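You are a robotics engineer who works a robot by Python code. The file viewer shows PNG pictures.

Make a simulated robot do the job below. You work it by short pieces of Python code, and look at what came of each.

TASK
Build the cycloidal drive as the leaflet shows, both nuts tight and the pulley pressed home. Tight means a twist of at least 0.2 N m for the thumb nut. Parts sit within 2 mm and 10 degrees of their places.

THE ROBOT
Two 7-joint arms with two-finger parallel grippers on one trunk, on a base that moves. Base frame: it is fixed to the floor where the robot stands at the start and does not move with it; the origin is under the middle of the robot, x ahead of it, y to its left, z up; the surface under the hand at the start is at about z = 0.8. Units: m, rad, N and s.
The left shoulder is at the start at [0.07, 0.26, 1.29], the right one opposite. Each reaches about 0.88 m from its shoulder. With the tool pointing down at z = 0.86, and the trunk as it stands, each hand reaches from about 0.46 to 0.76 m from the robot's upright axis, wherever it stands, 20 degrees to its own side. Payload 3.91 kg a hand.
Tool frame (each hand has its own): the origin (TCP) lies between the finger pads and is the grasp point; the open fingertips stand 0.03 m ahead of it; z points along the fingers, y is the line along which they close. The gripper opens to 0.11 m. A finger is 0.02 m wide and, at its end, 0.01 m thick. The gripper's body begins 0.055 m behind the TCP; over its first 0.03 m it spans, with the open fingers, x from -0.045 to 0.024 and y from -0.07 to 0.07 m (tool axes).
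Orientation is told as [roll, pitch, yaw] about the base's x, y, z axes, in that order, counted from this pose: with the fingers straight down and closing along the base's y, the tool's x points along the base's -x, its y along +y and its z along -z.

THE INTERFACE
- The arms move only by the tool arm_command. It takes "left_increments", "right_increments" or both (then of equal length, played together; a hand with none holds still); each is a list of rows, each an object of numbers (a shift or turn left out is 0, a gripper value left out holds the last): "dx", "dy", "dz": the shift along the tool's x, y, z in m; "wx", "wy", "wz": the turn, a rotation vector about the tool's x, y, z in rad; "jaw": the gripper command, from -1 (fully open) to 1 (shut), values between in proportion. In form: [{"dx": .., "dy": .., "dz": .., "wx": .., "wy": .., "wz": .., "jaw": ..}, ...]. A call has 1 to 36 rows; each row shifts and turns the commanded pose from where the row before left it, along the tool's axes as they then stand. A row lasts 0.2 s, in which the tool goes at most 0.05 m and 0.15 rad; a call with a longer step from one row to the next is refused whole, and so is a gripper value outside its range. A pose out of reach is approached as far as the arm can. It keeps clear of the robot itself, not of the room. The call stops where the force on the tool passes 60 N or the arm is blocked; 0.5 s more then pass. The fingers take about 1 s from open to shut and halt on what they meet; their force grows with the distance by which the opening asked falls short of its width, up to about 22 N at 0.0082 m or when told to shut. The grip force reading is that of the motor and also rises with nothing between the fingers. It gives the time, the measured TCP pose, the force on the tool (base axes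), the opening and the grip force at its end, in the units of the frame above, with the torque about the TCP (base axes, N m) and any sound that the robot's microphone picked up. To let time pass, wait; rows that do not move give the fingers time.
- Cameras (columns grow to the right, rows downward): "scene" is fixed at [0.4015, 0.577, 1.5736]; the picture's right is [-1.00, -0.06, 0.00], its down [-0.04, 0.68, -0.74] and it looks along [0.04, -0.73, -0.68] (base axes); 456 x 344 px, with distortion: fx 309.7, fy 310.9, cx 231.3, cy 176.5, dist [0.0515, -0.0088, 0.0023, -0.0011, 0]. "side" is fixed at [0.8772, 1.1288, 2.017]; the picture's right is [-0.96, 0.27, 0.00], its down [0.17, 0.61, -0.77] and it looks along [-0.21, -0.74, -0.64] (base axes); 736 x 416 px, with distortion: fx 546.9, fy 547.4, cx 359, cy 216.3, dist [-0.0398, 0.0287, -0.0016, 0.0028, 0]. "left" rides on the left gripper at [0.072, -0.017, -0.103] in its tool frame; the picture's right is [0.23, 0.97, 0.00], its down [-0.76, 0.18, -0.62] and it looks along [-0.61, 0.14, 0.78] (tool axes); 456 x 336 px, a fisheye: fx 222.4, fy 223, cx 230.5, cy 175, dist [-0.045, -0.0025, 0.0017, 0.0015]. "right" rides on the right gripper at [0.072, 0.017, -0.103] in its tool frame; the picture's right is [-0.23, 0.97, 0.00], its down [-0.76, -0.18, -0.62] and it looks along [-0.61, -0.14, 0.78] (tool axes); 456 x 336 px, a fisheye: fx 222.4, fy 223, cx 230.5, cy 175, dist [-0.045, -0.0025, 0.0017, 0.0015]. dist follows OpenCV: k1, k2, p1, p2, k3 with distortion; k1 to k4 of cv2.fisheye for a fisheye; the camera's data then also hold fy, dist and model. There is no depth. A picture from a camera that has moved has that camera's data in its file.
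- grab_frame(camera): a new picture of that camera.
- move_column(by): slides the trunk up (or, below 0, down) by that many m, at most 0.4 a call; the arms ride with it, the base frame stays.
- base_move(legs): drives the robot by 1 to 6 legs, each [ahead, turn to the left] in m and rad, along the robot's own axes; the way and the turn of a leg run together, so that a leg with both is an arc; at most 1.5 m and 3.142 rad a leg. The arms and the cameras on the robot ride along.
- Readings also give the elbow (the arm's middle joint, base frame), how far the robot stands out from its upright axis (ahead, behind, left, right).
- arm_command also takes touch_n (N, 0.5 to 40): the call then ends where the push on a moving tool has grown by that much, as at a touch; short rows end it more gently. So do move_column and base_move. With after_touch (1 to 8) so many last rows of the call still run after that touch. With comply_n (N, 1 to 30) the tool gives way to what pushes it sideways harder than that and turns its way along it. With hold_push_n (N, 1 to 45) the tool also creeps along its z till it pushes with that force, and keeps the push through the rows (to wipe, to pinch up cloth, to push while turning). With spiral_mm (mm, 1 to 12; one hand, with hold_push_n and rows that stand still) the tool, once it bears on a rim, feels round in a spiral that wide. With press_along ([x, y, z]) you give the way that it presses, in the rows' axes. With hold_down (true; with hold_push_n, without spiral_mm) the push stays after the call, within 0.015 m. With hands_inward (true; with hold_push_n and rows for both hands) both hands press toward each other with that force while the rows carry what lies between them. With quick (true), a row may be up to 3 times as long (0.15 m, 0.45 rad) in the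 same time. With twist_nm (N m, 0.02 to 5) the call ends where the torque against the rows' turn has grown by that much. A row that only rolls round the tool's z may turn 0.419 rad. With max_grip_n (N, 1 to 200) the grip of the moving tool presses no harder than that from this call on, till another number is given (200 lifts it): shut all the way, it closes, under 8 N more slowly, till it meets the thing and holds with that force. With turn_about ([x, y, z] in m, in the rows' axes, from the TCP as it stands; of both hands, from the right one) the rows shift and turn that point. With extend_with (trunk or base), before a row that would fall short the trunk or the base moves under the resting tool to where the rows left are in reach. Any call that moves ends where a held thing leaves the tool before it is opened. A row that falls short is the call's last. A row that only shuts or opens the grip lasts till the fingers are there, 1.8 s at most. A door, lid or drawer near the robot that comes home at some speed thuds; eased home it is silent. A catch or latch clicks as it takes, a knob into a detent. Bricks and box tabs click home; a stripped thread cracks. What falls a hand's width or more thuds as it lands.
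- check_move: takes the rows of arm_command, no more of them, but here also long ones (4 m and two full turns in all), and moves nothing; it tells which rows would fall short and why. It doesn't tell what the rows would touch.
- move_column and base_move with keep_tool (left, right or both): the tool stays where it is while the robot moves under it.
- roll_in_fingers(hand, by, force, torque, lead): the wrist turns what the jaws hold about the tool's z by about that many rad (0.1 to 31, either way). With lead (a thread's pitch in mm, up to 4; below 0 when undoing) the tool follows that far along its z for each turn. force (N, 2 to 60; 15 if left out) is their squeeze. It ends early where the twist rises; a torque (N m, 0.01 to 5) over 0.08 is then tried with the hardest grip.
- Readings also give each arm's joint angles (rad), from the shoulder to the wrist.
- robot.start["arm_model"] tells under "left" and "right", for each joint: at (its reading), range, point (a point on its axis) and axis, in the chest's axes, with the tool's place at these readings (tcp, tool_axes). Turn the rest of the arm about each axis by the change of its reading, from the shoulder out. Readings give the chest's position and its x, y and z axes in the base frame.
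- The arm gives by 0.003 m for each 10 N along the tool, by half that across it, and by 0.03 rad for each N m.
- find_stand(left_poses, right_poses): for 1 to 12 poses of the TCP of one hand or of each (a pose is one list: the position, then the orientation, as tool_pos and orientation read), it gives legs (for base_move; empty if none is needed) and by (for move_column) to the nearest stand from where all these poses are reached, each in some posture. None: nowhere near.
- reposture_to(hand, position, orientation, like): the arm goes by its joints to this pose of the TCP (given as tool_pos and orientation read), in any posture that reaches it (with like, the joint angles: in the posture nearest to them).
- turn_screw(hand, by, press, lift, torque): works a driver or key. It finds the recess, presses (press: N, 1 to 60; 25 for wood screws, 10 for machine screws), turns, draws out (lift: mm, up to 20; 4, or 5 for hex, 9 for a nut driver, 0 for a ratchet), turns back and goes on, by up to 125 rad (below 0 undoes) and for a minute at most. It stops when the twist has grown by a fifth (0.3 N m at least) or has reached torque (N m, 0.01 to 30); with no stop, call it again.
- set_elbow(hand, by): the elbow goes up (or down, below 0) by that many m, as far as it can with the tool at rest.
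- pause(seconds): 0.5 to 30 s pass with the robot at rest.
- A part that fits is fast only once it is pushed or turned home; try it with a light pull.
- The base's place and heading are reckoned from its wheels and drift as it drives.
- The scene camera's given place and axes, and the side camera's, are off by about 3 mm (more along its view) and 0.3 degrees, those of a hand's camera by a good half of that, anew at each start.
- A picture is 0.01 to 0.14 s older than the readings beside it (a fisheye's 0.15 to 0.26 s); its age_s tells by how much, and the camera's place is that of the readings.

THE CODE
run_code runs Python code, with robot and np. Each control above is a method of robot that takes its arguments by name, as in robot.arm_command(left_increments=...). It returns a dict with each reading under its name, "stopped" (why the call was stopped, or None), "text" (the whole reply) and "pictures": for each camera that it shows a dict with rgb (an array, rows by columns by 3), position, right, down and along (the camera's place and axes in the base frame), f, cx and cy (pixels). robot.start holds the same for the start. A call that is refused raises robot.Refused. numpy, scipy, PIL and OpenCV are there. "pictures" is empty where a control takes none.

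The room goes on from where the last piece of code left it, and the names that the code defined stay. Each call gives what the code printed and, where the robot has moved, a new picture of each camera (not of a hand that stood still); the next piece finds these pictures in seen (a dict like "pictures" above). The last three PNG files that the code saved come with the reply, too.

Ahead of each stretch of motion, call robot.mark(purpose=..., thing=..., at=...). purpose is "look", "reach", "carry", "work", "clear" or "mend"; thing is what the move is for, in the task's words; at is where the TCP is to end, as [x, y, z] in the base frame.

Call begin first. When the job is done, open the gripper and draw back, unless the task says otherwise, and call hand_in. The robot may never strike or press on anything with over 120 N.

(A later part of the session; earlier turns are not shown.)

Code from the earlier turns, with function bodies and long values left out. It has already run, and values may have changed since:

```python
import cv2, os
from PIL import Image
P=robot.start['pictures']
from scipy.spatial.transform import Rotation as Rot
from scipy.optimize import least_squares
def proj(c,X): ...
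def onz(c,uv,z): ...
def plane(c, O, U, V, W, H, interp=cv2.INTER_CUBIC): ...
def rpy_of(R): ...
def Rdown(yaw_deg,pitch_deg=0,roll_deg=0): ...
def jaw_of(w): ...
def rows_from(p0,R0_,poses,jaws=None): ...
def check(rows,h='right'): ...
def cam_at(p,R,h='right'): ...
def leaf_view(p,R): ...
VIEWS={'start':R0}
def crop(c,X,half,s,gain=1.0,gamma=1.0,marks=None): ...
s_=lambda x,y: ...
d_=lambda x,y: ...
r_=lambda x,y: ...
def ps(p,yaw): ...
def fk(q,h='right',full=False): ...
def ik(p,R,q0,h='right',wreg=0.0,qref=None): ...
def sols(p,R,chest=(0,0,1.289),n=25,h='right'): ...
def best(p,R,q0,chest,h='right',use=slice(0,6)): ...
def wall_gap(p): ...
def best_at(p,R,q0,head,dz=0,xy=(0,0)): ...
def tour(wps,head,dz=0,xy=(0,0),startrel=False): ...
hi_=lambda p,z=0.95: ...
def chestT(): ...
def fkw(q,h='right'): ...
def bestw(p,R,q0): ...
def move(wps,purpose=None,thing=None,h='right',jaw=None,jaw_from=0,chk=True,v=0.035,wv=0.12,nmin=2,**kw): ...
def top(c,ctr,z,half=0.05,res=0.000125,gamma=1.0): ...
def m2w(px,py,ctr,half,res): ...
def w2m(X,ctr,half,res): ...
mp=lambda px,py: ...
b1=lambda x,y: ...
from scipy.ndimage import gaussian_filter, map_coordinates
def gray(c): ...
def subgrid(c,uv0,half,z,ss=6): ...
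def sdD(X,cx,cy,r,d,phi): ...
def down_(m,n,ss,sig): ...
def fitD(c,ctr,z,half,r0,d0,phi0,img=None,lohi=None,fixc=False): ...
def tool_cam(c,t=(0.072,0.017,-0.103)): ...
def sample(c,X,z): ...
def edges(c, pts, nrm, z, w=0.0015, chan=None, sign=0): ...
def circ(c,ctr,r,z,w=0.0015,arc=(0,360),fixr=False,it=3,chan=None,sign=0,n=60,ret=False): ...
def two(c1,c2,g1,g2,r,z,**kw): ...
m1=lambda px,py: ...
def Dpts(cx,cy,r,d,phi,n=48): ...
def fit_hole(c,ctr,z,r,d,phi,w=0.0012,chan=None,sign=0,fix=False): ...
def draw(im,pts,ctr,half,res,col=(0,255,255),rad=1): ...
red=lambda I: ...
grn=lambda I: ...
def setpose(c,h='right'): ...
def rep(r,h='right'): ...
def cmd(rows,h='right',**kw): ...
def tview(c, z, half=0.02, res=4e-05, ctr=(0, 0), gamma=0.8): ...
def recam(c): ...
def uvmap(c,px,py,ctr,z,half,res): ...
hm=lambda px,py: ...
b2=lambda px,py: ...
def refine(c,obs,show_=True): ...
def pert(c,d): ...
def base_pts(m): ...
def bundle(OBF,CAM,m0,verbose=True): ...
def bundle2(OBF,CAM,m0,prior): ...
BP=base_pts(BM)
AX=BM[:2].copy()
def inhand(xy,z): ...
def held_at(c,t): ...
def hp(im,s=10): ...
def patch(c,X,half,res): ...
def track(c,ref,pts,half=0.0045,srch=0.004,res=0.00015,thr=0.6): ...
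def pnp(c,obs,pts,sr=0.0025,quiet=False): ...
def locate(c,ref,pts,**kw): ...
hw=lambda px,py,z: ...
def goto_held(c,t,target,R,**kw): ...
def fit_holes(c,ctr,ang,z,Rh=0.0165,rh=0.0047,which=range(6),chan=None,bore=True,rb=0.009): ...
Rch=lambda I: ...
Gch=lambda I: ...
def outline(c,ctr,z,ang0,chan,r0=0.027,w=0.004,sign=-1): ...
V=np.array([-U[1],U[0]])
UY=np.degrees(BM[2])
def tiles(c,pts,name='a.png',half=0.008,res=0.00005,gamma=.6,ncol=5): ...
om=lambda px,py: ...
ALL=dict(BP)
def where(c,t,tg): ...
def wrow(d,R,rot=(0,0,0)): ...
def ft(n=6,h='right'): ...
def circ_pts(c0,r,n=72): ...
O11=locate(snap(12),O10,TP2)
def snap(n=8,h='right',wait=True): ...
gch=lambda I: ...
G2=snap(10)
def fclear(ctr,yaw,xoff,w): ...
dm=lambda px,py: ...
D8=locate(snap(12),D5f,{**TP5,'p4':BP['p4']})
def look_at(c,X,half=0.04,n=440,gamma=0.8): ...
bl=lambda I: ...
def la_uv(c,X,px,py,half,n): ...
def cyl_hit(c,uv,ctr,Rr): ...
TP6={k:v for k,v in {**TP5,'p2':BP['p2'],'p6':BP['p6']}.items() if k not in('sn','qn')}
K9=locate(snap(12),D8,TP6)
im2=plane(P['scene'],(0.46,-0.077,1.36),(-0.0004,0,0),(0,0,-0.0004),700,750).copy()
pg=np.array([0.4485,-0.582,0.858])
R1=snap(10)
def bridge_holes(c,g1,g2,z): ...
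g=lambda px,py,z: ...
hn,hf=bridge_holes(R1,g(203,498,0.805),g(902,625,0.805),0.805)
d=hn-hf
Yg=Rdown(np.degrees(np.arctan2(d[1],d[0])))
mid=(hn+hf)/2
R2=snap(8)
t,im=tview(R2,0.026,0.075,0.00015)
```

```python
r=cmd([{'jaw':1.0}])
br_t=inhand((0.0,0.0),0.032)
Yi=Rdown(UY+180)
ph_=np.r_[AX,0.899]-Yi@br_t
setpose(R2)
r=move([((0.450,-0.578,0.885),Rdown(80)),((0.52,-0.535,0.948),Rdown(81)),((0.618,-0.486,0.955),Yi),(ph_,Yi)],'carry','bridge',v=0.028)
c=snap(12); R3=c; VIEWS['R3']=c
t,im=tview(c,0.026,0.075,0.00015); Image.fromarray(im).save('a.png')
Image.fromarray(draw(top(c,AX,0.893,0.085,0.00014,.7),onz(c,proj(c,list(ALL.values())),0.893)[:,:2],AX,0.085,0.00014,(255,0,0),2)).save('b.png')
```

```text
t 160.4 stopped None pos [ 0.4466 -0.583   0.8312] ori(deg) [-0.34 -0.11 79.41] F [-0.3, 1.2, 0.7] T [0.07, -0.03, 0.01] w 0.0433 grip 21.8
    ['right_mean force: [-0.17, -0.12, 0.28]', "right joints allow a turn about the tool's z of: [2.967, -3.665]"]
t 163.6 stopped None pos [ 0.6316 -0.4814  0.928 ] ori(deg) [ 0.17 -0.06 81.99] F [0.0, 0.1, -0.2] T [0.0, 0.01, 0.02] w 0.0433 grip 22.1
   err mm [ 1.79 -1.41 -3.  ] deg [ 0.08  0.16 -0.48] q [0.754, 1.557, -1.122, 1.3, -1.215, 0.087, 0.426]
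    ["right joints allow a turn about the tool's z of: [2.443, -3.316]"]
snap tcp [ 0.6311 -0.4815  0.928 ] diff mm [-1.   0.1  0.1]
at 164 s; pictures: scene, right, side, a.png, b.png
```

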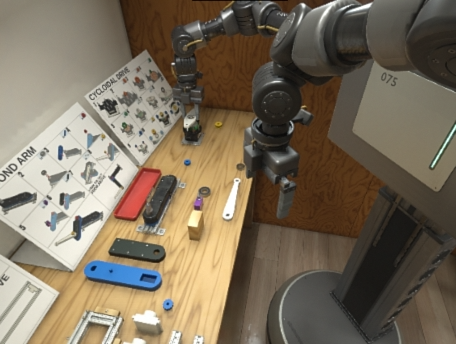

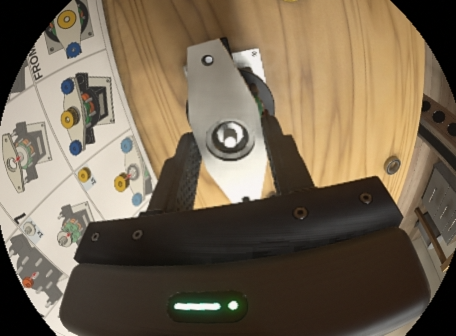

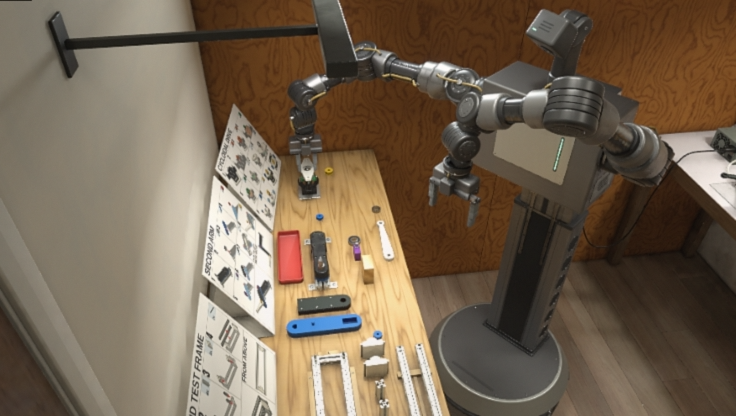

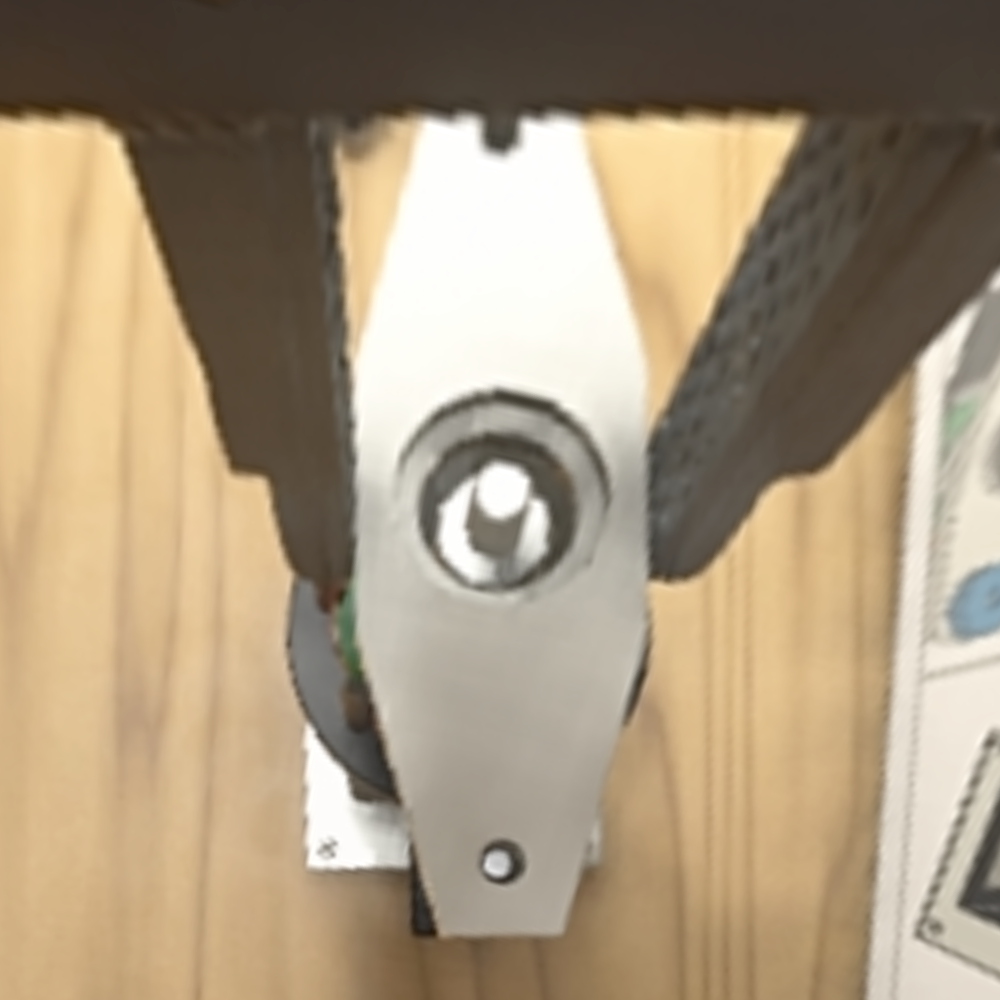

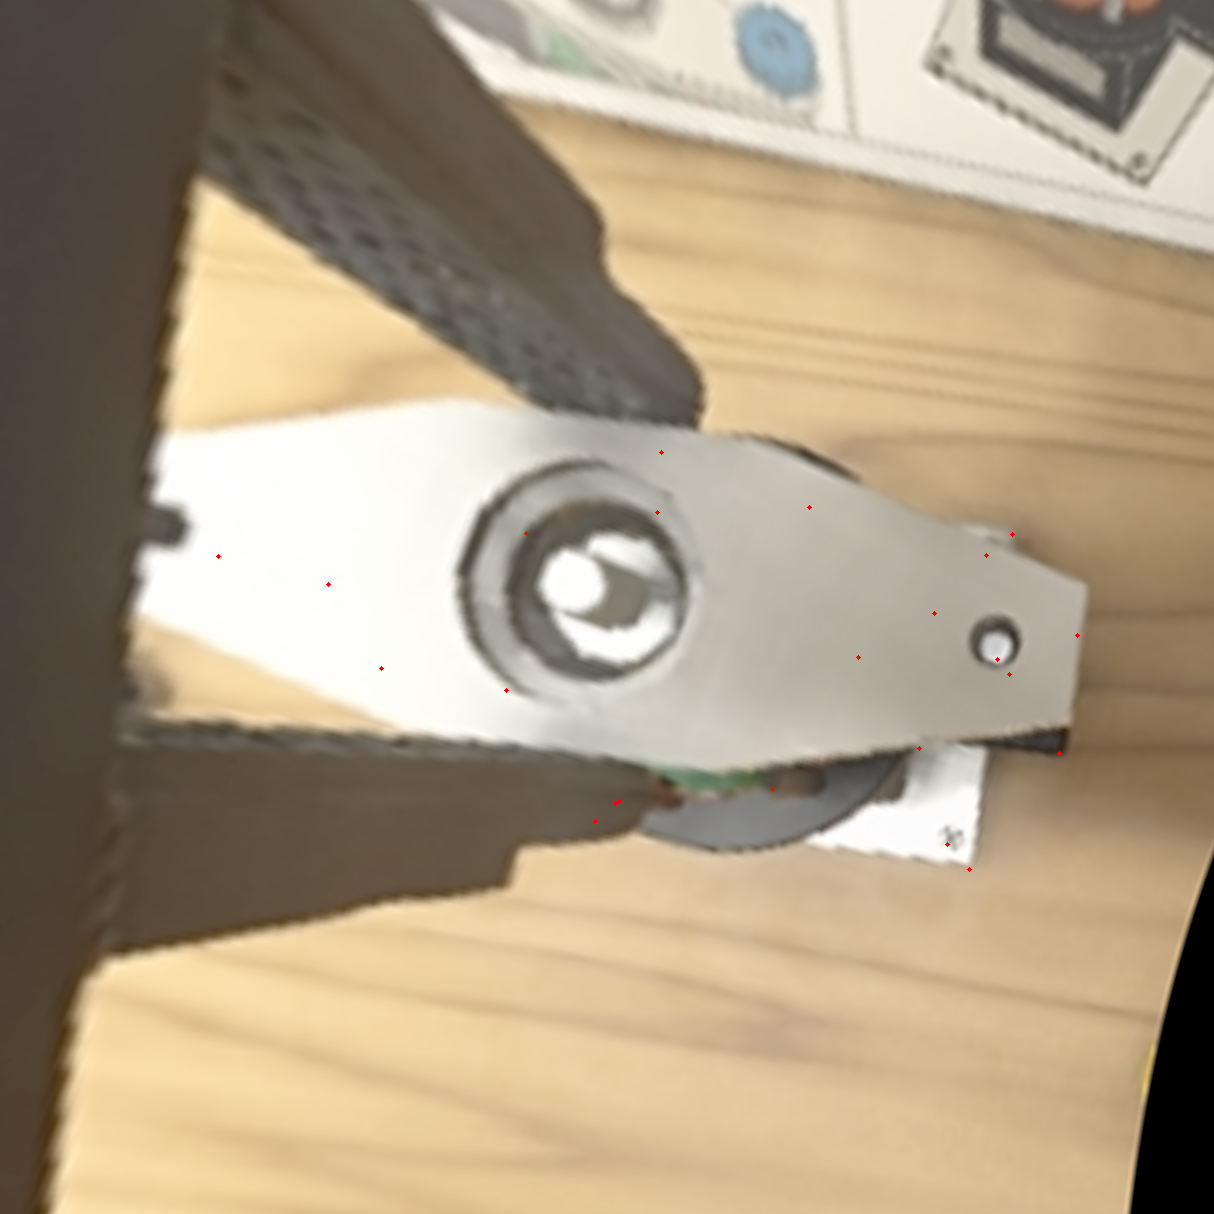

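```python
def hpimg(c,s=5):
    g=np.log(c['f32'].mean(2)+10); return gaussian_filter(g,0.7)-gaussian_filter(g,s)
def woodmask(c,er=5):
    I=c['f32']; m=(I[...,0]>1.08*I[...,1])&(I[...,0]<1.42*I[...,1])&(I[...,1]>1.15*I[...,2])&(I[...,1]<1.9*I[...,2])&(I[...,0]>110)
    return cv2.erode(m.astype(np.uint8),np.ones((2*er+1,2*er+1),np.uint8))>0
def dense(c,ref,obs,pts,zt=0.7995,box=(0.47,0.72,-0.68,-0.33),sr=0.003):
    gx,gy=np.meshgrid(np.arange(box[0],box[1],0.0015),np.arange(box[2],box[3],0.004)); X=np.c_[gx.ravel(),gy.ravel(),np.full(gx.size,zt)]
    def val(img,uv,o=1): return map_coordinates(img,[uv[:,1],uv[:,0]],order=o,mode='constant')
    ok=(val(woodmask(c).astype(float),proj(c,X),0)>0)&(val(woodmask(ref).astype(float),proj(ref,X),0)>0); X=X[ok]
    A=val(hpimg(ref),proj(ref,X)); Hc=hpimg(c)
    ks=list(obs); U_=np.array([obs[k] for k in ks]); Xp=np.array([pts[k] for k in ks])
    def cm(d):
        Q=Rot.from_rotvec(d[3:]).as_matrix(); e=dict(c); e.update(cam_at(c['tcp']+d[:3],Q@c['R'])); e['tcp']=c['tcp']+d[:3]; e['R']=Q@c['R']; return e
    def f(d):
        e=cm(d); return np.r_[((proj(e,Xp)-U_)/0.3).ravel(),d[:3]/0.0015,d[3:]/sr,(val(Hc,proj(e,X))-A)/0.04]
    s=least_squares(f,np.zeros(6),x_scale=0.001,loss='soft_l1',diff_step=None); e=cm(s.x)
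    print('dense n',len(X),'corr',np.corrcoef(val(Hc,proj(e,X)),A)[0,1].round(2),'shift',np.round(s.x[:3]*1000,2),np.round(np.degrees(s.x[3:]),2),{k:float(np.round(np.linalg.norm(a),1)) for k,a in zip(ks,proj(e,Xp)-U_)})
    return e
o=track(R3,O11,{k:ALL[k] for k in ('c0','k0','a3')}); print(o)
sfc=circ(R3,onz(R3,uvmap(R3,995,646,AX,0.893,0.085,0.00014),0.893)[0],0.0022,0.893,w=0.0008,chan=bl,sign=-1,fixr=True)[0]
ob={k:v[0] for k,v in o.items()}; ob['sf']=proj(R3,np.r_[sfc,0.893])[0]
R3a=pnp(R3,ob,ALL); R3f=dense(R3a,O11,ob,ALL); print(np.degrees(rpy_of(R3f['R'])),R3f['tcp'])
t,_=tview(R3,0.026)
hf_=circ(t,(-0.0543,-0.0002),0.0033,-0.026,w=0.001,chan=bl,sign=1); pk_=circ(t,(0.0003,-0.0003),0.016,-0.026,w=0.0015,arc=(-80,80),fixr=False); print(hf_,pk_)
# straight edges of the bridge, left and right, along its length
for xs in (np.linspace(0.030,0.052,12),np.linspace(-0.062,-0.045,10)):
    mids=[]
    for x in xs:
        hw_=0.022-(abs(x)-0.020)*(0.022-0.009)/0.045
        E,_=edges(t,np.array([[x,hw_],[x,-hw_]]),np.array([[0,1.],[0,-1.]]),-0.026,0.003,bl,-1); mids.append(E[:,1].mean()*1000)
    print(xs.mean(),np.round(mids,2),np.median(mids))
```

```text
{'c0': (array([254.1879,  53.3587]), 0.7802218794822693), 'k0': (array([257.7031,  47.409 ]), 0.9414604306221008)}
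pnp shift mm [-1.34  0.56 -0.06] deg [ 0.05 -0.01 -0.03] n 3 {'c0': 0.2, 'k0': 0.1, 'sf': 1.2}
dense n 3386 corr 0.77 shift [ 0.13 -0.24 -1.96] [ 0.12 -0.04 -0.1 ] {'c0': 0.4, 'k0': 0.4, 'sf': 0.6}
[ 0.2096 -0.271  81.8544] [ 0.6299 -0.4811  0.926 ]
(array([-0.0542, -0.0003]), np.float64(0.0034200549194372573), 0.052935518515583264) (array([ 0.0001, -0.0001]), np.float64(0.016446798356185212), 0.12250841488236199)
0.040999999999999995 [ 0.04  0.06 -0.16 -0.05 -0.01  0.06 -0.13  0.06  0.11 -0.07  0.    0.06] 0.020606903359294323
-0.053500000000000006 [ 0.02 -0.    0.05  0.08  0.15 -1.08 -1.02 -1.05 -0.63  0.03] 0.008597945887595191
at 164 s; pictures: none, as the robot has not moved
```

```python
bf_t=inhand((-0.0541,-0.0003),0.032); bn_t=inhand((0.0559,-0.0001),0.032); br_t=(bf_t+bn_t)/2
def br_where(c):
    a=held_at(c,bf_t); b=held_at(c,bn_t)
    print('far off',np.round((a-BP['sf'])*1000,2),'near off',np.round((b-BP['sn'])*1000,2),'rpy',np.round(np.degrees(rpy_of(c['R'])),2)); return a-BP['sf'],b-BP['sn']
ea,eb=br_where(R3f)
dyaw=-np.degrees(((ea-eb)[:2]@V)/0.110); print('dyaw',dyaw)
d=-(ea+eb)/2
R=R3f['R']
robot.mark(purpose='carry',thing='bridge',at=[0.630,-0.481,0.927])
r=cmd([wrow((d[0]/2,d[1]/2,0),R,(0,0,dyaw/2))]*2)
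def brloc(ref):
    c=snap(10)
    o=track(c,ref,{k:ALL[k] for k in ('c0','k0')}); ob={k:v[0] for k,v in o.items()}
    a=pnp(c,ob,ALL,quiet=True)
    sfc=circ(a,BP['sf'],0.0022,0.893,w=0.001,chan=bl,sign=-1,fixr=True)[0]; ob['sf']=proj(a,np.r_[sfc,0.893])[0]
    return dense(a,O11,ob,ALL)
R4=brloc(R3f); VIEWS['R4']=R4; br_where(R4)
Image.fromarray(np.hstack([top(c,BP['sf'],0.893,0.008,0.00003,.8) for c in (R3f,R4)])).save('a.png')
```

```text
far off [-0.19 -0.07  0.77] near off [ 0.8  -0.19  1.29] rpy [ 0.21 -0.27 81.85]
dyaw 0.5153676770780468
t 164.9 stopped None pos [ 0.6303 -0.4801  0.9284] ori(deg) [ 0.17  0.   82.56] F [0.5, 0.5, -0.2] T [0.0, 0.03, 0.0] w 0.0433 grip 22.1
    ["right joints allow a turn about the tool's z of: [2.443, -3.316]"]
snap tcp [ 0.6304 -0.481   0.9286] diff mm [ 0.5 -1.4  0.2]
dense n 3413 corr 0.76 shift [-0.27 -0.43 -0.89] [ 0.27  0.02 -0.11] {'c0': 0.3, 'k0': 0.3, 'sf': 0.1}
far off [-0.23 -0.09  2.54] near off [-0.14 -0.09  3.16] rpy [ 0.27 -0.32 82.33]
at 165 s; pictures: scene, side, a.png
```

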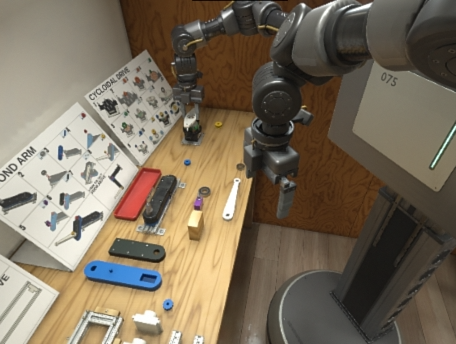

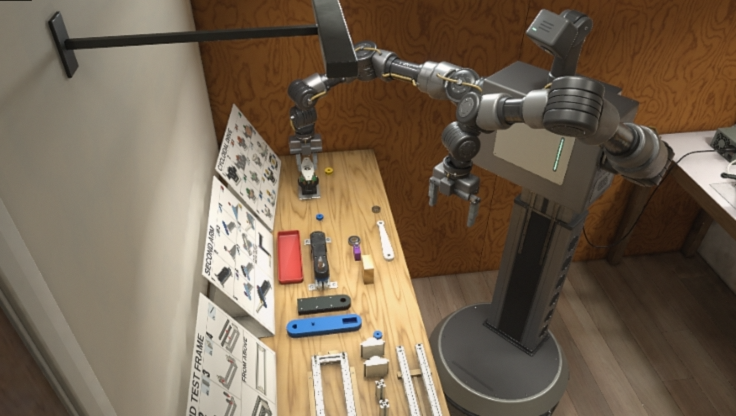

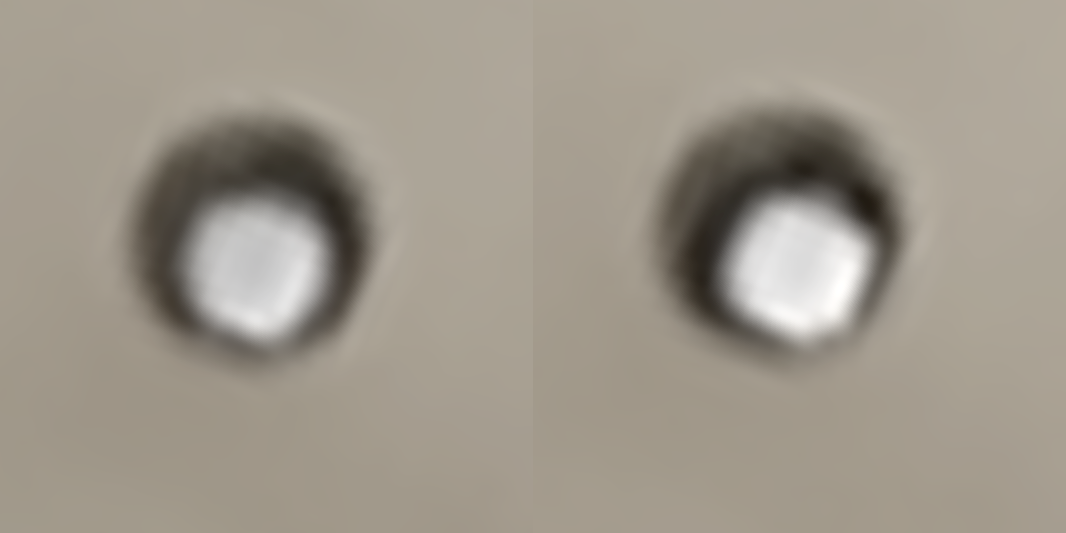

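```python
R=R4['R']
robot.mark(purpose='work',thing='bridge',at=[0.630,-0.481,0.906])
r=cmd([wrow((0,0,-0.0007),R)]*8+[wrow((0,0,-0.0014),R)]*10+[wrow((0,0,-0.0009),R)]*8,touch_n=4)
c=snap(10); o=track(c,R4,{k:ALL[k] for k in ('c0','k0')}); ob={k:v[0] for k,v in o.items()}
R5=dense(pnp(c,ob,ALL,quiet=True),O11,ob,ALL); VIEWS['R5']=R5; br_where(R5)
t,im=tview(c,0.026,0.075,0.00015); Image.fromarray(im).save('a.png')
```

```text
t 170.6 stopped stopped in row 23 (right hand): the force on the tool changed by as much as was asked; the commanded pose now lies on the row's line, as far along as the tool got pos [ 0.6308 -0.4804  0.9078] ori(deg) [ 0.06 -0.11 82.68] F [0.3, 0.4, 0.1] T [0.05, -0.01, -0.02] w 0.0433 grip 21.8
    ["right joints allow a turn about the tool's z of: [2.618, -3.316]", "stopped in row 23 (right hand): the force on the tool changed by as much as was asked; the commanded pose now lies on the row's line, as far along as the tool got"]
snap tcp [ 0.6301 -0.4814  0.9085] diff mm [-1.6 -1.9  1.3]
dense n 3415 corr 0.76 shift [ 0.23 -0.56 -0.42] [ 0.66 -0.07 -0.17] {'c0': 0.8, 'k0': 0.6}
far off [  0.46  -0.25 -17.78] near off [  0.39  -0.24 -16.17] rpy [ 0.25 -0.84 82.41]
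at 171 s; pictures: scene, right, side, a.png
```

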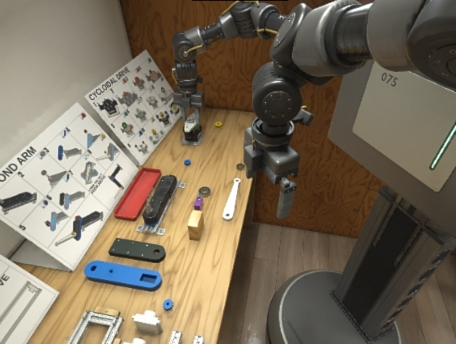

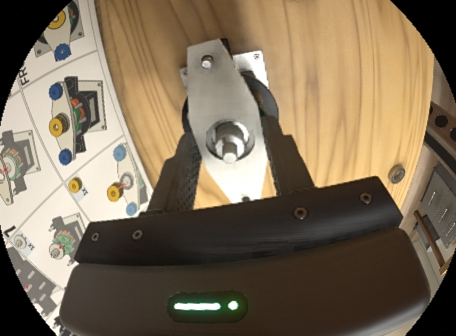

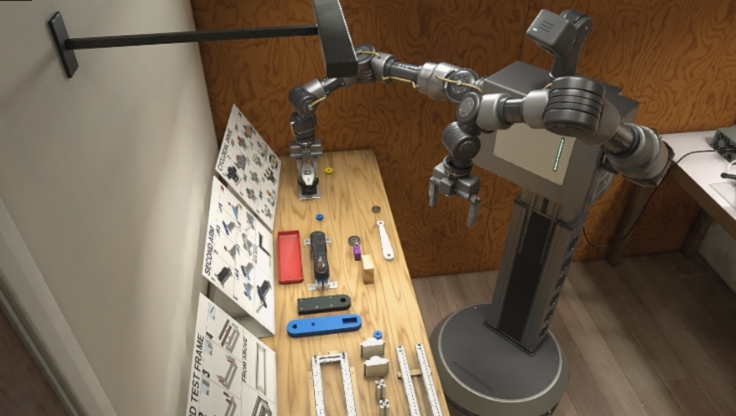

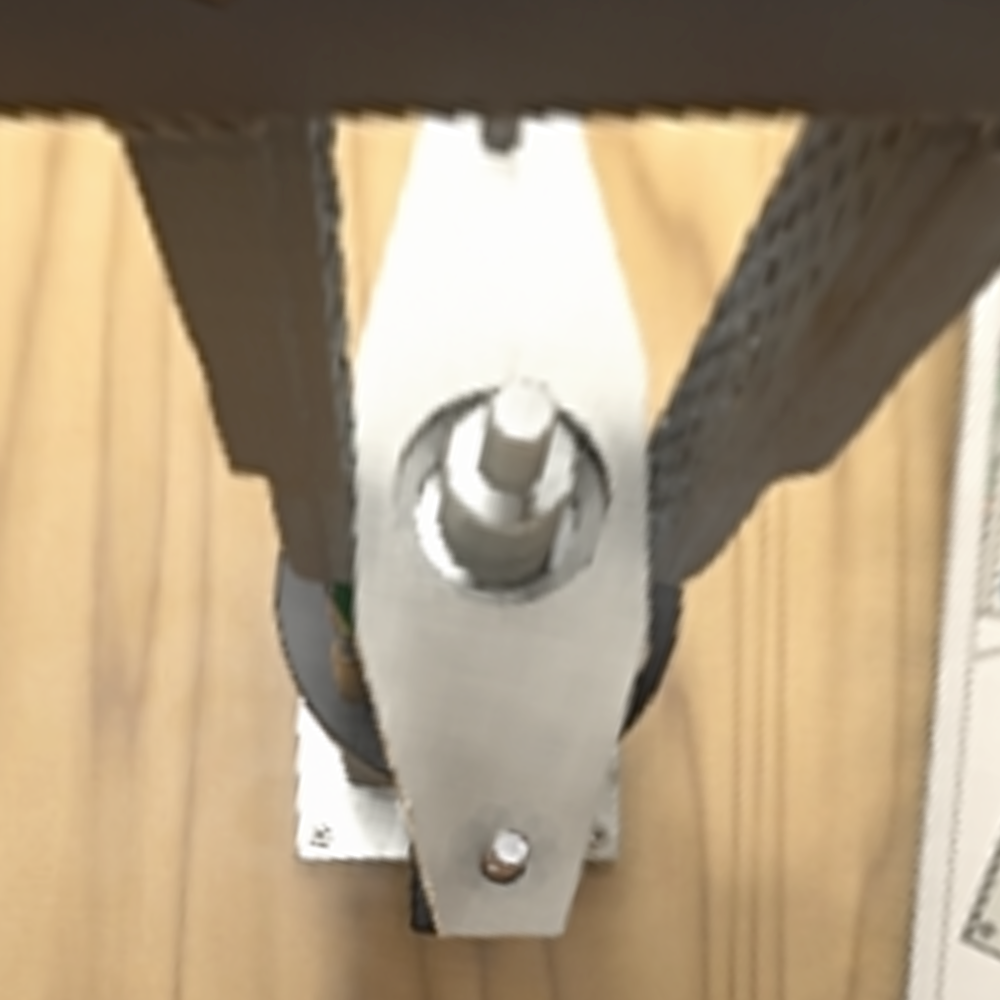

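```python
robot.mark(purpose='clear',thing='bridge',at=[0.630,-0.481,0.945])
r=cmd([{'jaw':jaw_of(0.052)},{'dz':-0.004},{'dz':-0.010},{'dz':-0.013},{'dz':-0.009},{'dz':-0.003}])
c=snap(12); o=track(c,R4,{k:ALL[k] for k in ('c0','k0')}); ob={k:v[0] for k,v in o.items()}
a=pnp(c,ob,ALL,quiet=True)
sfc=circ(a,BP['sf'],0.0022,0.893,w=0.001,chan=bl,sign=-1,fixr=True)[0]; ob['sf']=proj(a,np.r_[sfc,0.893])[0]
R6=dense(a,O11,ob,ALL); VIEWS['R6']=R6
Image.fromarray(draw(top(R6,AX,0.881,0.08,0.00014,1.3),onz(R6,proj(R6,list(ALL.values())),0.881)[:,:2],AX,0.08,0.00014,(255,0,0),2)).save('b.png')
Yg=Rdown(82.5); pg=np.array([0.4235,-0.309,0.858])
setpose(R6)
r=move([((0.59,-0.455,0.955),Yg),((0.49,-0.365,0.935),Yg),((0.43,-0.315,0.89),Yg),(pg,Yg)],'reach','bearing',jaw=jaw_of(0.048),jaw_from=3,v=0.033)
E1_=snap(10); VIEWS['E1']=E1_
Image.fromarray(top(E1_,pg,0.8065,0.035,0.00008)).save('a.png')
```

```text
t 173.0 stopped None pos [ 0.6304 -0.4823  0.9481] ori(deg) [ 0.17 -0.11 82.68] F [0.1, -0.4, 0.0] T [-0.02, 0.02, -0.01] w 0.0521 grip 0.0
    ["right joints allow a turn about the tool's z of: [2.443, -3.316]"]
snap tcp [ 0.6296 -0.4823  0.9478] diff mm [-1.7 -0.1 -0.4]
dense n 3959 corr 0.72 shift [-0.13 -0.77 -1.56] [ 0.27 -0.05 -0.05] {'c0': 0.2, 'k0': 0.4, 'sf': 0.2}
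t 176.5 stopped None pos [ 0.4265 -0.3094  0.8575] ori(deg) [ 0.11  0.52 82.56] F [0.4, -0.8, -0.2] T [-0.03, 0.0, 0.02] w 0.0484 grip 0.1
   err mm [ 3.  -0.4 -0.5] deg [-0.5   0.18  0.06] q [0.543, 1.545, -1.351, 2.251, -0.909, -0.494, 1.19]
    ["right joints allow a turn about the tool's z of: [1.745, -4.189]"]
snap tcp [ 0.4266 -0.309   0.8575] diff mm [-0.1  0.9 -0.2]
at 177 s; pictures: scene, right, side, b.png, a.png
```

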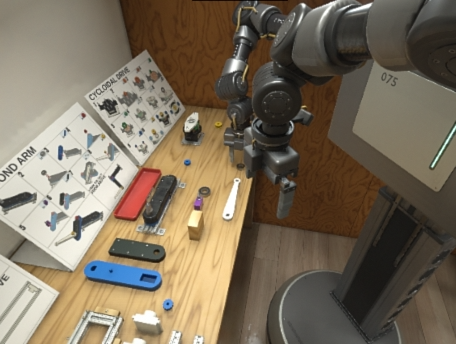

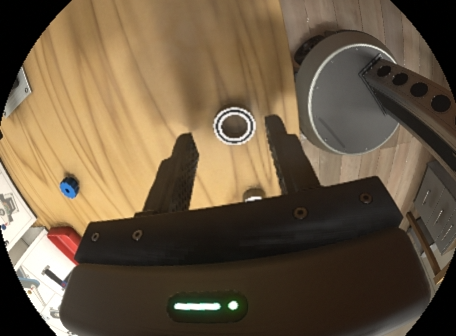

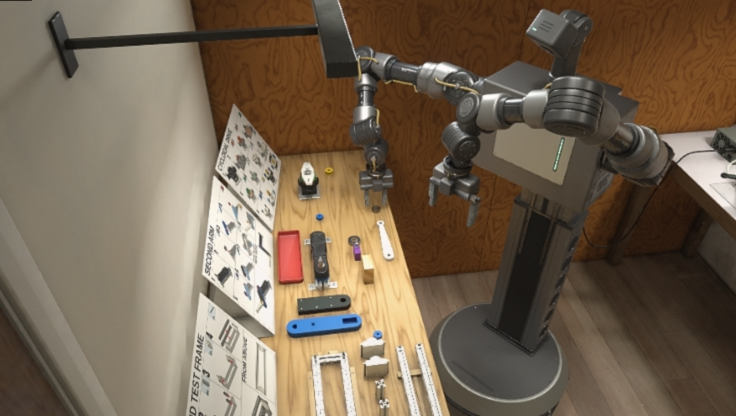

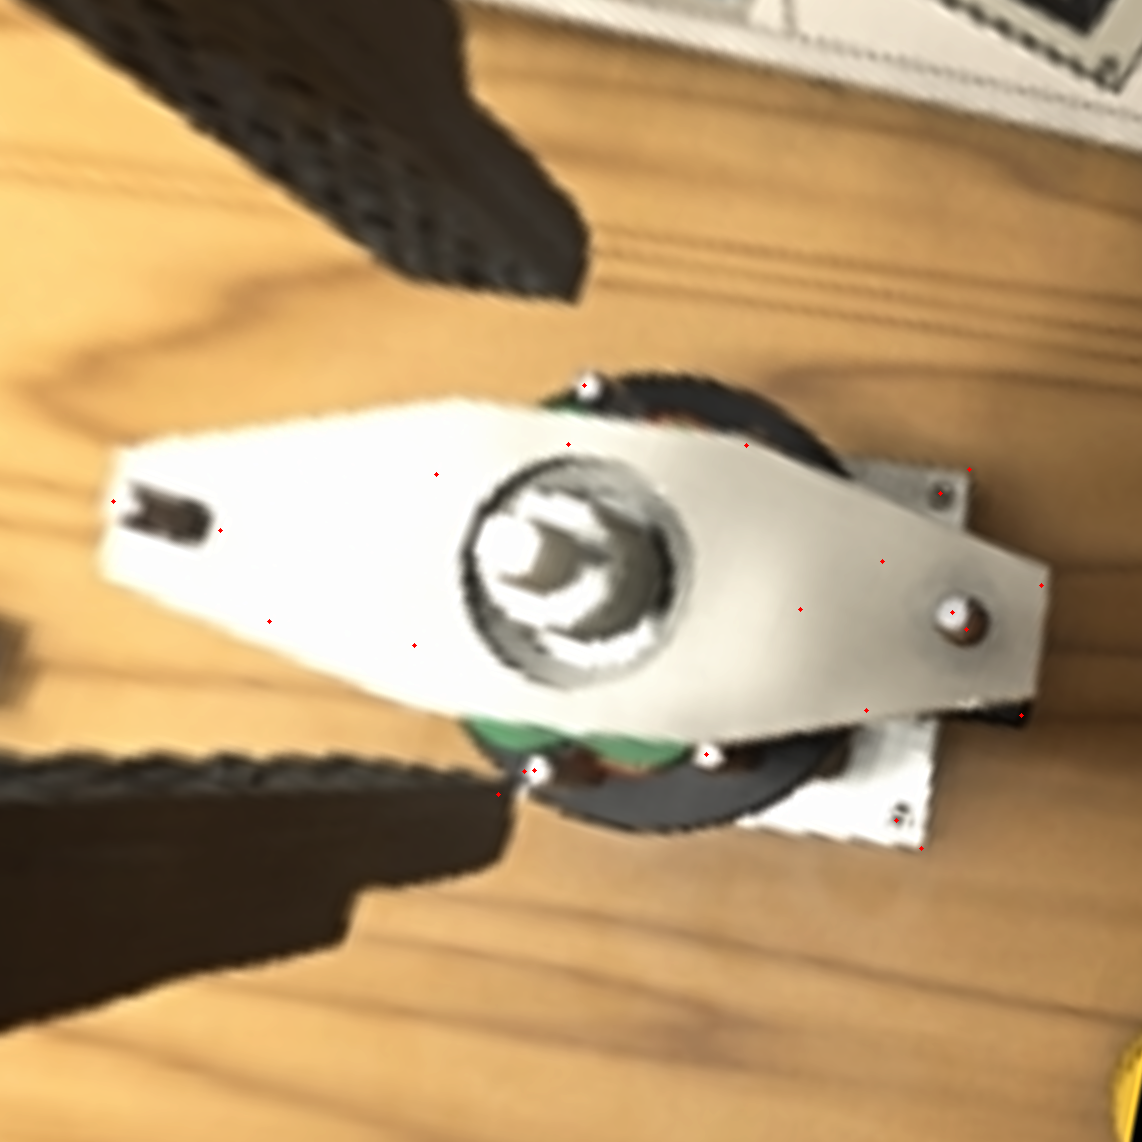

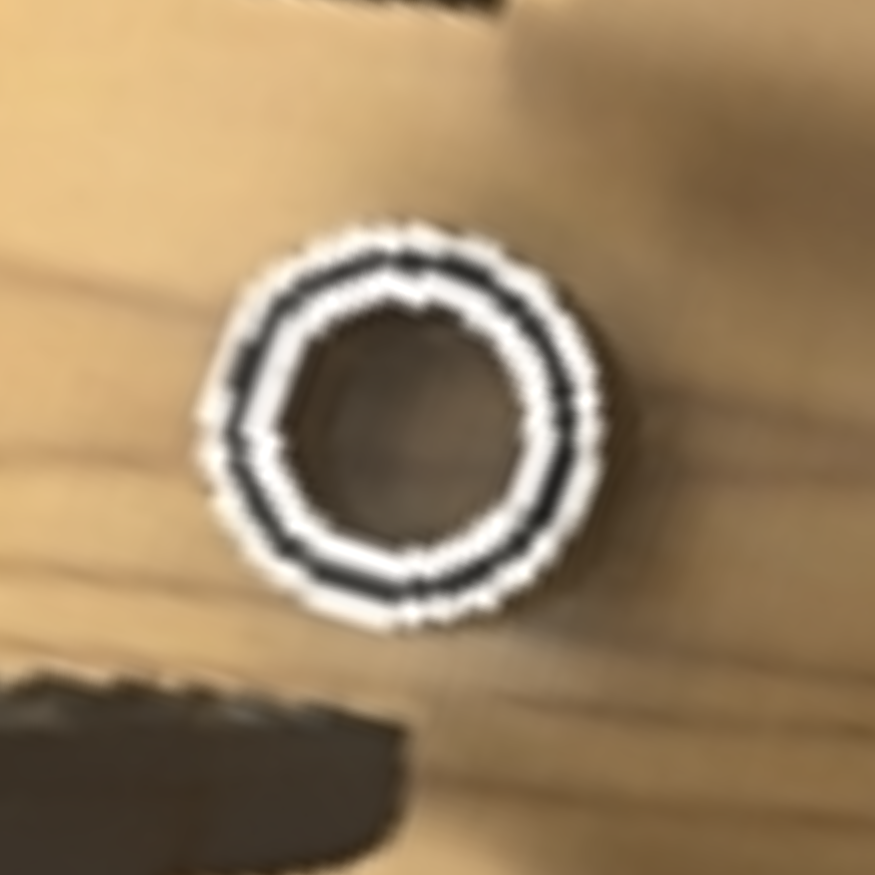

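```python
a=circ(E1_,(0.4243,-0.306),0.016,0.8065,chan=bl,sign=-1); b=circ(E1_,a[0],0.010,0.8065,chan=bl,sign=1); print(a,b)
setpose(E1_)
r=move([(np.r_[(a[0]+b[0])/2,0.8333],Yg)],'reach','bearing',jaw=jaw_of(0.042),v=0.010)
E2_=snap(10); VIEWS['E2']=E2_
t,im=tview(E2_,0.0268,0.03,0.00007); Image.fromarray(im).save('a.png')
print(circ(t,(0,0),0.016,-0.0268,w=0.0025,chan=bl,sign=-1),circ(t,(0,0),0.010,-0.0268,w=0.0025,chan=bl,sign=1))
```

```text
(array([ 0.4245, -0.306 ]), np.float64(0.015952528213570145), 0.13686850297363082) (array([ 0.4244, -0.3061]), np.float64(0.01000122673826816), 0.10071082107743605)
t 178.3 stopped None pos [ 0.4246 -0.3064  0.8328] ori(deg) [-0.23  0.   82.68] F [0.0, -0.6, -1.0] T [0.02, -0.01, 0.01] w 0.0422 grip 0.1
   err mm [ 0.15 -0.33 -0.5 ] deg [-0.03 -0.23  0.18] q [0.497, 1.504, -1.381, 2.196, -0.817, -0.525, 1.129]
    ["right joints allow a turn about the tool's z of: [1.745, -4.014]"]
snap tcp [ 0.4249 -0.3067  0.8327] diff mm [ 0.8 -0.5 -0.5]
(array([0.0009, 0.0004]), np.float64(0.015951788518286207), 0.09664753580906549) (array([0.0009, 0.0006]), np.float64(0.010100036239678124), 0.1184123985751225)
at 179 s; pictures: scene, right, side, a.png
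```

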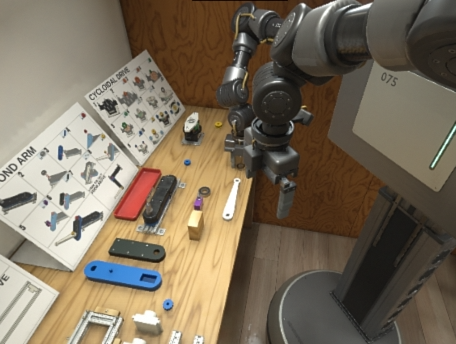

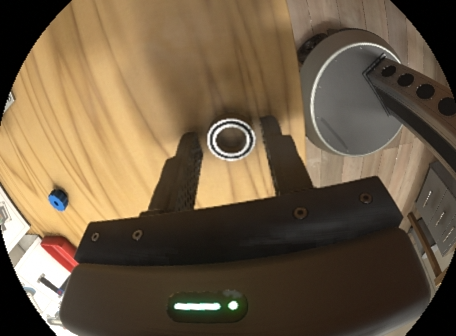

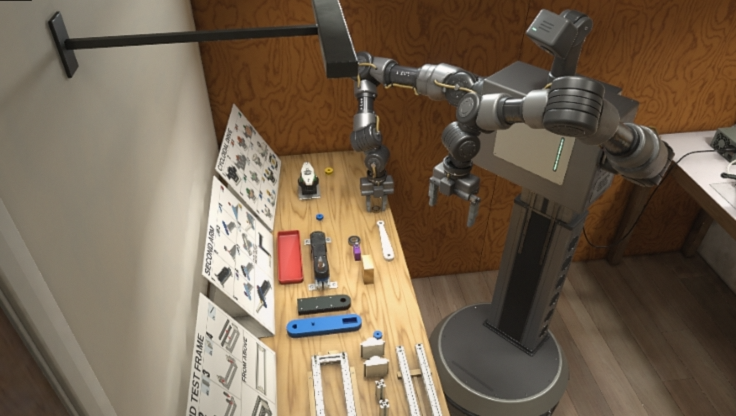

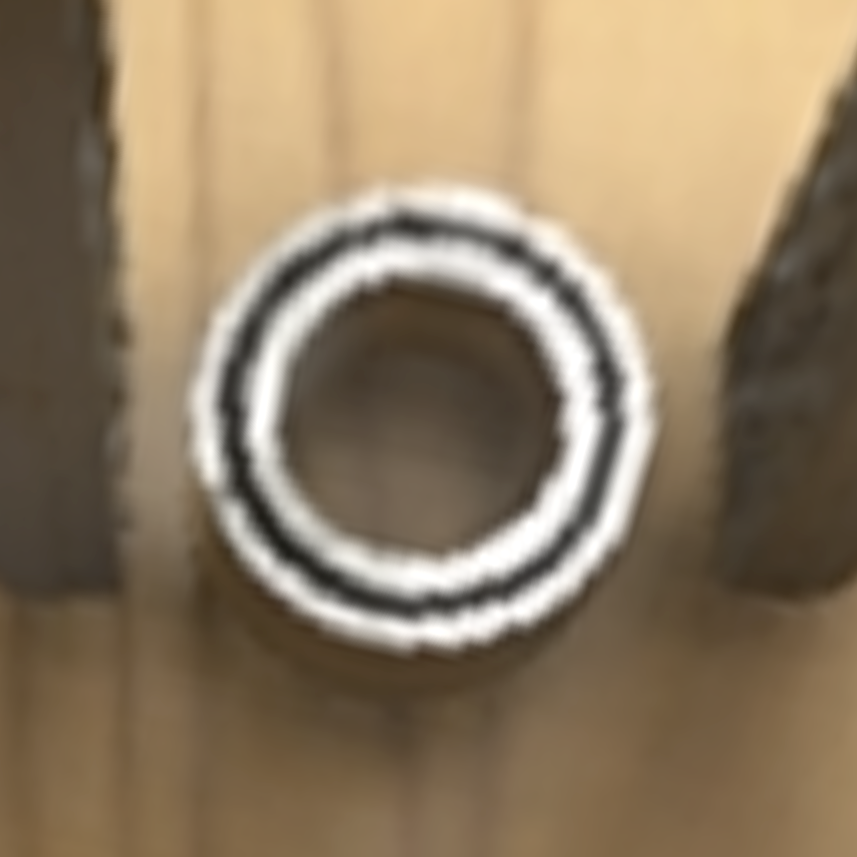

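```python
r=cmd([{'jaw':1.0}])
be_t=inhand((0.001,0.0),0.0338); tg5=AX+np.array([0.0002,-0.0002])
ph_=np.r_[tg5,0.894]-Yg@be_t
setpose(E2_)
r=move([((0.429,-0.312,0.88),Yg),((0.52,-0.40,0.948),Yg),((0.622,-0.476,0.955),Yg),(ph_,Yg)],'carry','bearing',v=0.03)
TP7={k:ALL[k] for k in ('c0','k0','c3','k3','sf','p6','a1')}
def loc2(ref,pts=None,n=10,dref=None):
    pts=TP7 if pts is None else pts
    c=snap(n); o=track(c,ref,pts); a=pnp(c,{k:v[0] for k,v in o.items()},pts,quiet=True)
    o=track(a,ref,pts,srch=0.0012)
    return dense(pnp(c,{k:v[0] for k,v in o.items()},pts,quiet=True),ref if dref is None else dref,{k:v[0] for k,v in o.items()},pts)
E3=loc2(R6); VIEWS['E3']=E3
t,im=tview(E3,0.0268,0.03,0.00007); Image.fromarray(im).save('a.png')
a=circ(t,(0.001,0),0.016,-0.0268,w=0.0012,chan=bl,sign=-1); b=circ(t,(0.001,0),0.0118,-0.0268,w=0.0008,chan=bl,sign=-1); print(a,b)
where(E3,be_t,tg5)
Image.fromarray(draw(top(E3,AX,0.9,0.04,0.00008,1.3),np.vstack([circ_pts(AX,0.0045)]),AX,0.04,0.00008,(255,0,0),1)).save('b.png')
```

```text
t 179.8 stopped None pos [ 0.4242 -0.3052  0.8327] ori(deg) [-0.23 -0.11 82.68] F [0.5, 0.3, 0.8] T [0.01, -0.01, 0.02] w 0.0305 grip 22.3
    ['right_mean force: [0.22, -0.14, 0.71]', "right joints allow a turn about the tool's z of: [1.745, -4.014]"]
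t 183.7 stopped None pos [ 0.6273 -0.481   0.9282] ori(deg) [ 0.11  0.   82.56] F [0.1, 0.1, -0.5] T [0.0, -0.02, 0.02] w 0.0305 grip 22.2
   err mm [-2.58  0.18  0.4 ] deg [0.01 0.11 0.06] q [0.71, 1.573, -1.093, 1.33, -1.201, 0.091, 0.433]
    ["right joints allow a turn about the tool's z of: [2.443, -3.316]"]
snap tcp [ 0.6271 -0.4818  0.9278] diff mm [-0.5 -1.1 -0.8]
dense n 5341 corr 0.87 shift [-0.42 -0.59  0.73] [ 0.3  -0.27 -0.14] {'k0': 0.8, 'c3': 0.4, 'k3': 0.4, 'sf': 0.8, 'a1': 0.6}
(array([ 0.0014, -0.0003]), np.float64(0.016077560566278154), 0.06663707106198302) (array([ 0.0011, -0.0003]), np.float64(0.012358418294925108), 0.11829333819782573)
held pt [ 0.6251 -0.4807  0.8943] off mm [-4.93 -0.48] rpy [ 0.03 -0.63 82.43]
at 184 s; pictures: scene, right, side, a.png, b.png
```

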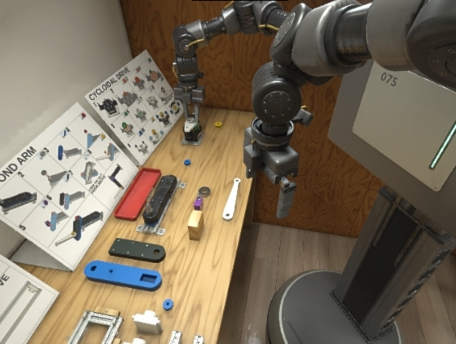

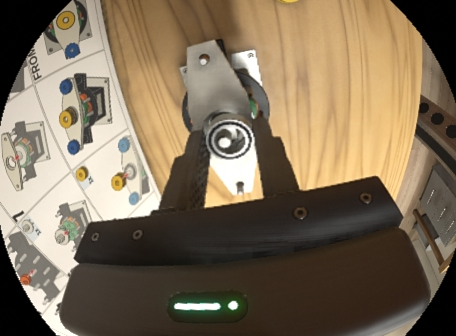

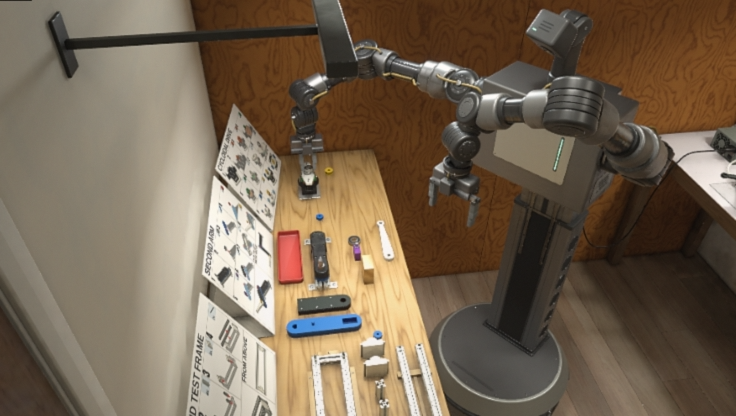

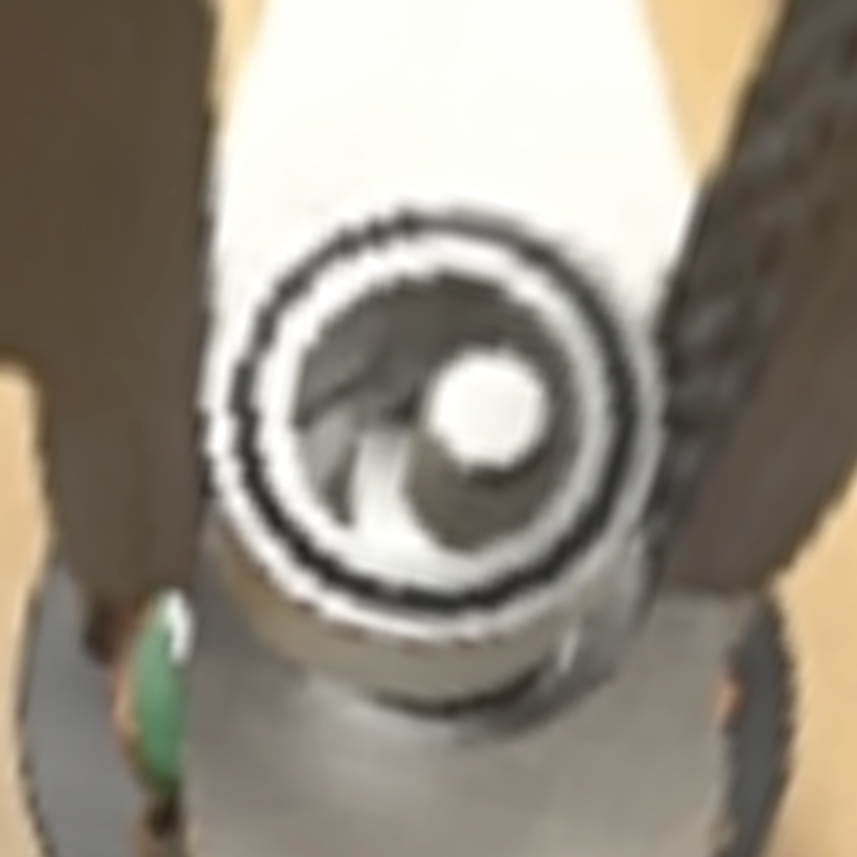

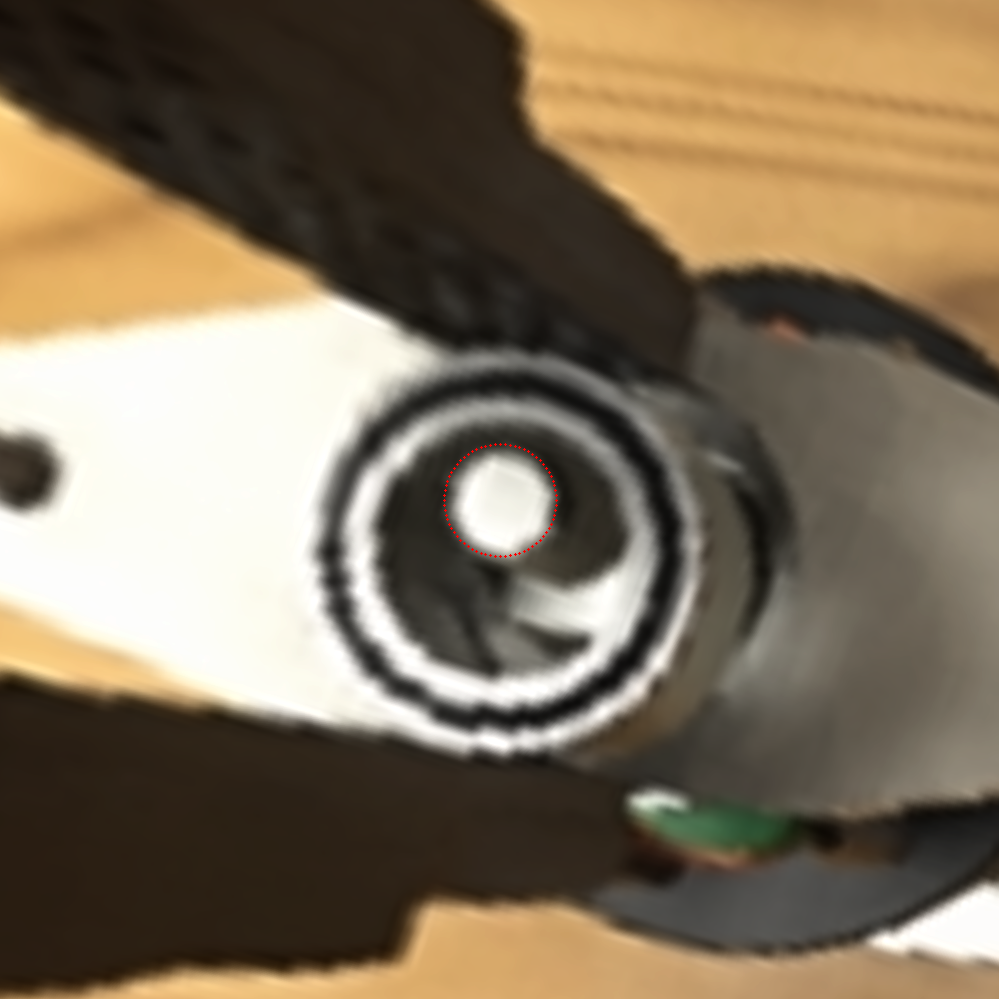

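```python
R=E3['R']; be_t=inhand((0.0013,-0.0003),0.0338)
r=cmd([wrow((0.0015,0.0002,-0.0008),R),wrow((0.002,0.0003,-0.0015),R),wrow((0.0008,0.0001,-0.001),R)],touch_n=3)
E4=loc2(E3,dref=R6); VIEWS['E4']=E4
where(E4,be_t,tg5)
def shaft_top(c,z=0.9):
    a=circ(c,AX,0.0039,z,w=0.0015,chan=bl,sign=-1,it=4); print('shaft top',np.round((a[0]-AX)*1000,2),round(a[1]*1000,2),round(a[2],2)); return a[0]
shaft_top(E3); st=shaft_top(E4)
Image.fromarray(draw(top(E4,AX,0.9,0.04,0.00008,1.3),np.vstack([circ_pts(AX,0.0045)]),AX,0.04,0.00008,(255,0,0),1)).save('b.png')
```

```text
t 185.0 stopped None pos [ 0.6303 -0.4801  0.9242] ori(deg) [ 0.17 -0.11 82.45] F [0.5, -0.2, 0.3] T [-0.01, -0.01, -0.03] w 0.0305 grip 22.4
    ["right joints allow a turn about the tool's z of: [2.443, -3.316]"]
snap tcp [ 0.6303 -0.4806  0.9241] diff mm [ 0.7 -1.3 -0.1]
dense n 5283 corr 0.87 shift [-0.15 -0.87 -0.19] [ 0.54 -0.22 -0.15] {'k0': 0.5, 'c3': 0.2, 'k3': 0.1, 'sf': 0.2, 'a1': 0.6}
held pt [ 0.6298 -0.4789  0.8907] off mm [-0.19  1.32] rpy [-0.   -0.67 82.4 ]
shaft top [-0.23 -0.22] 3.95 0.06
shaft top [-0.32 -0.1 ] 3.96 0.12
at 186 s; pictures: scene, right, side, b.png
```

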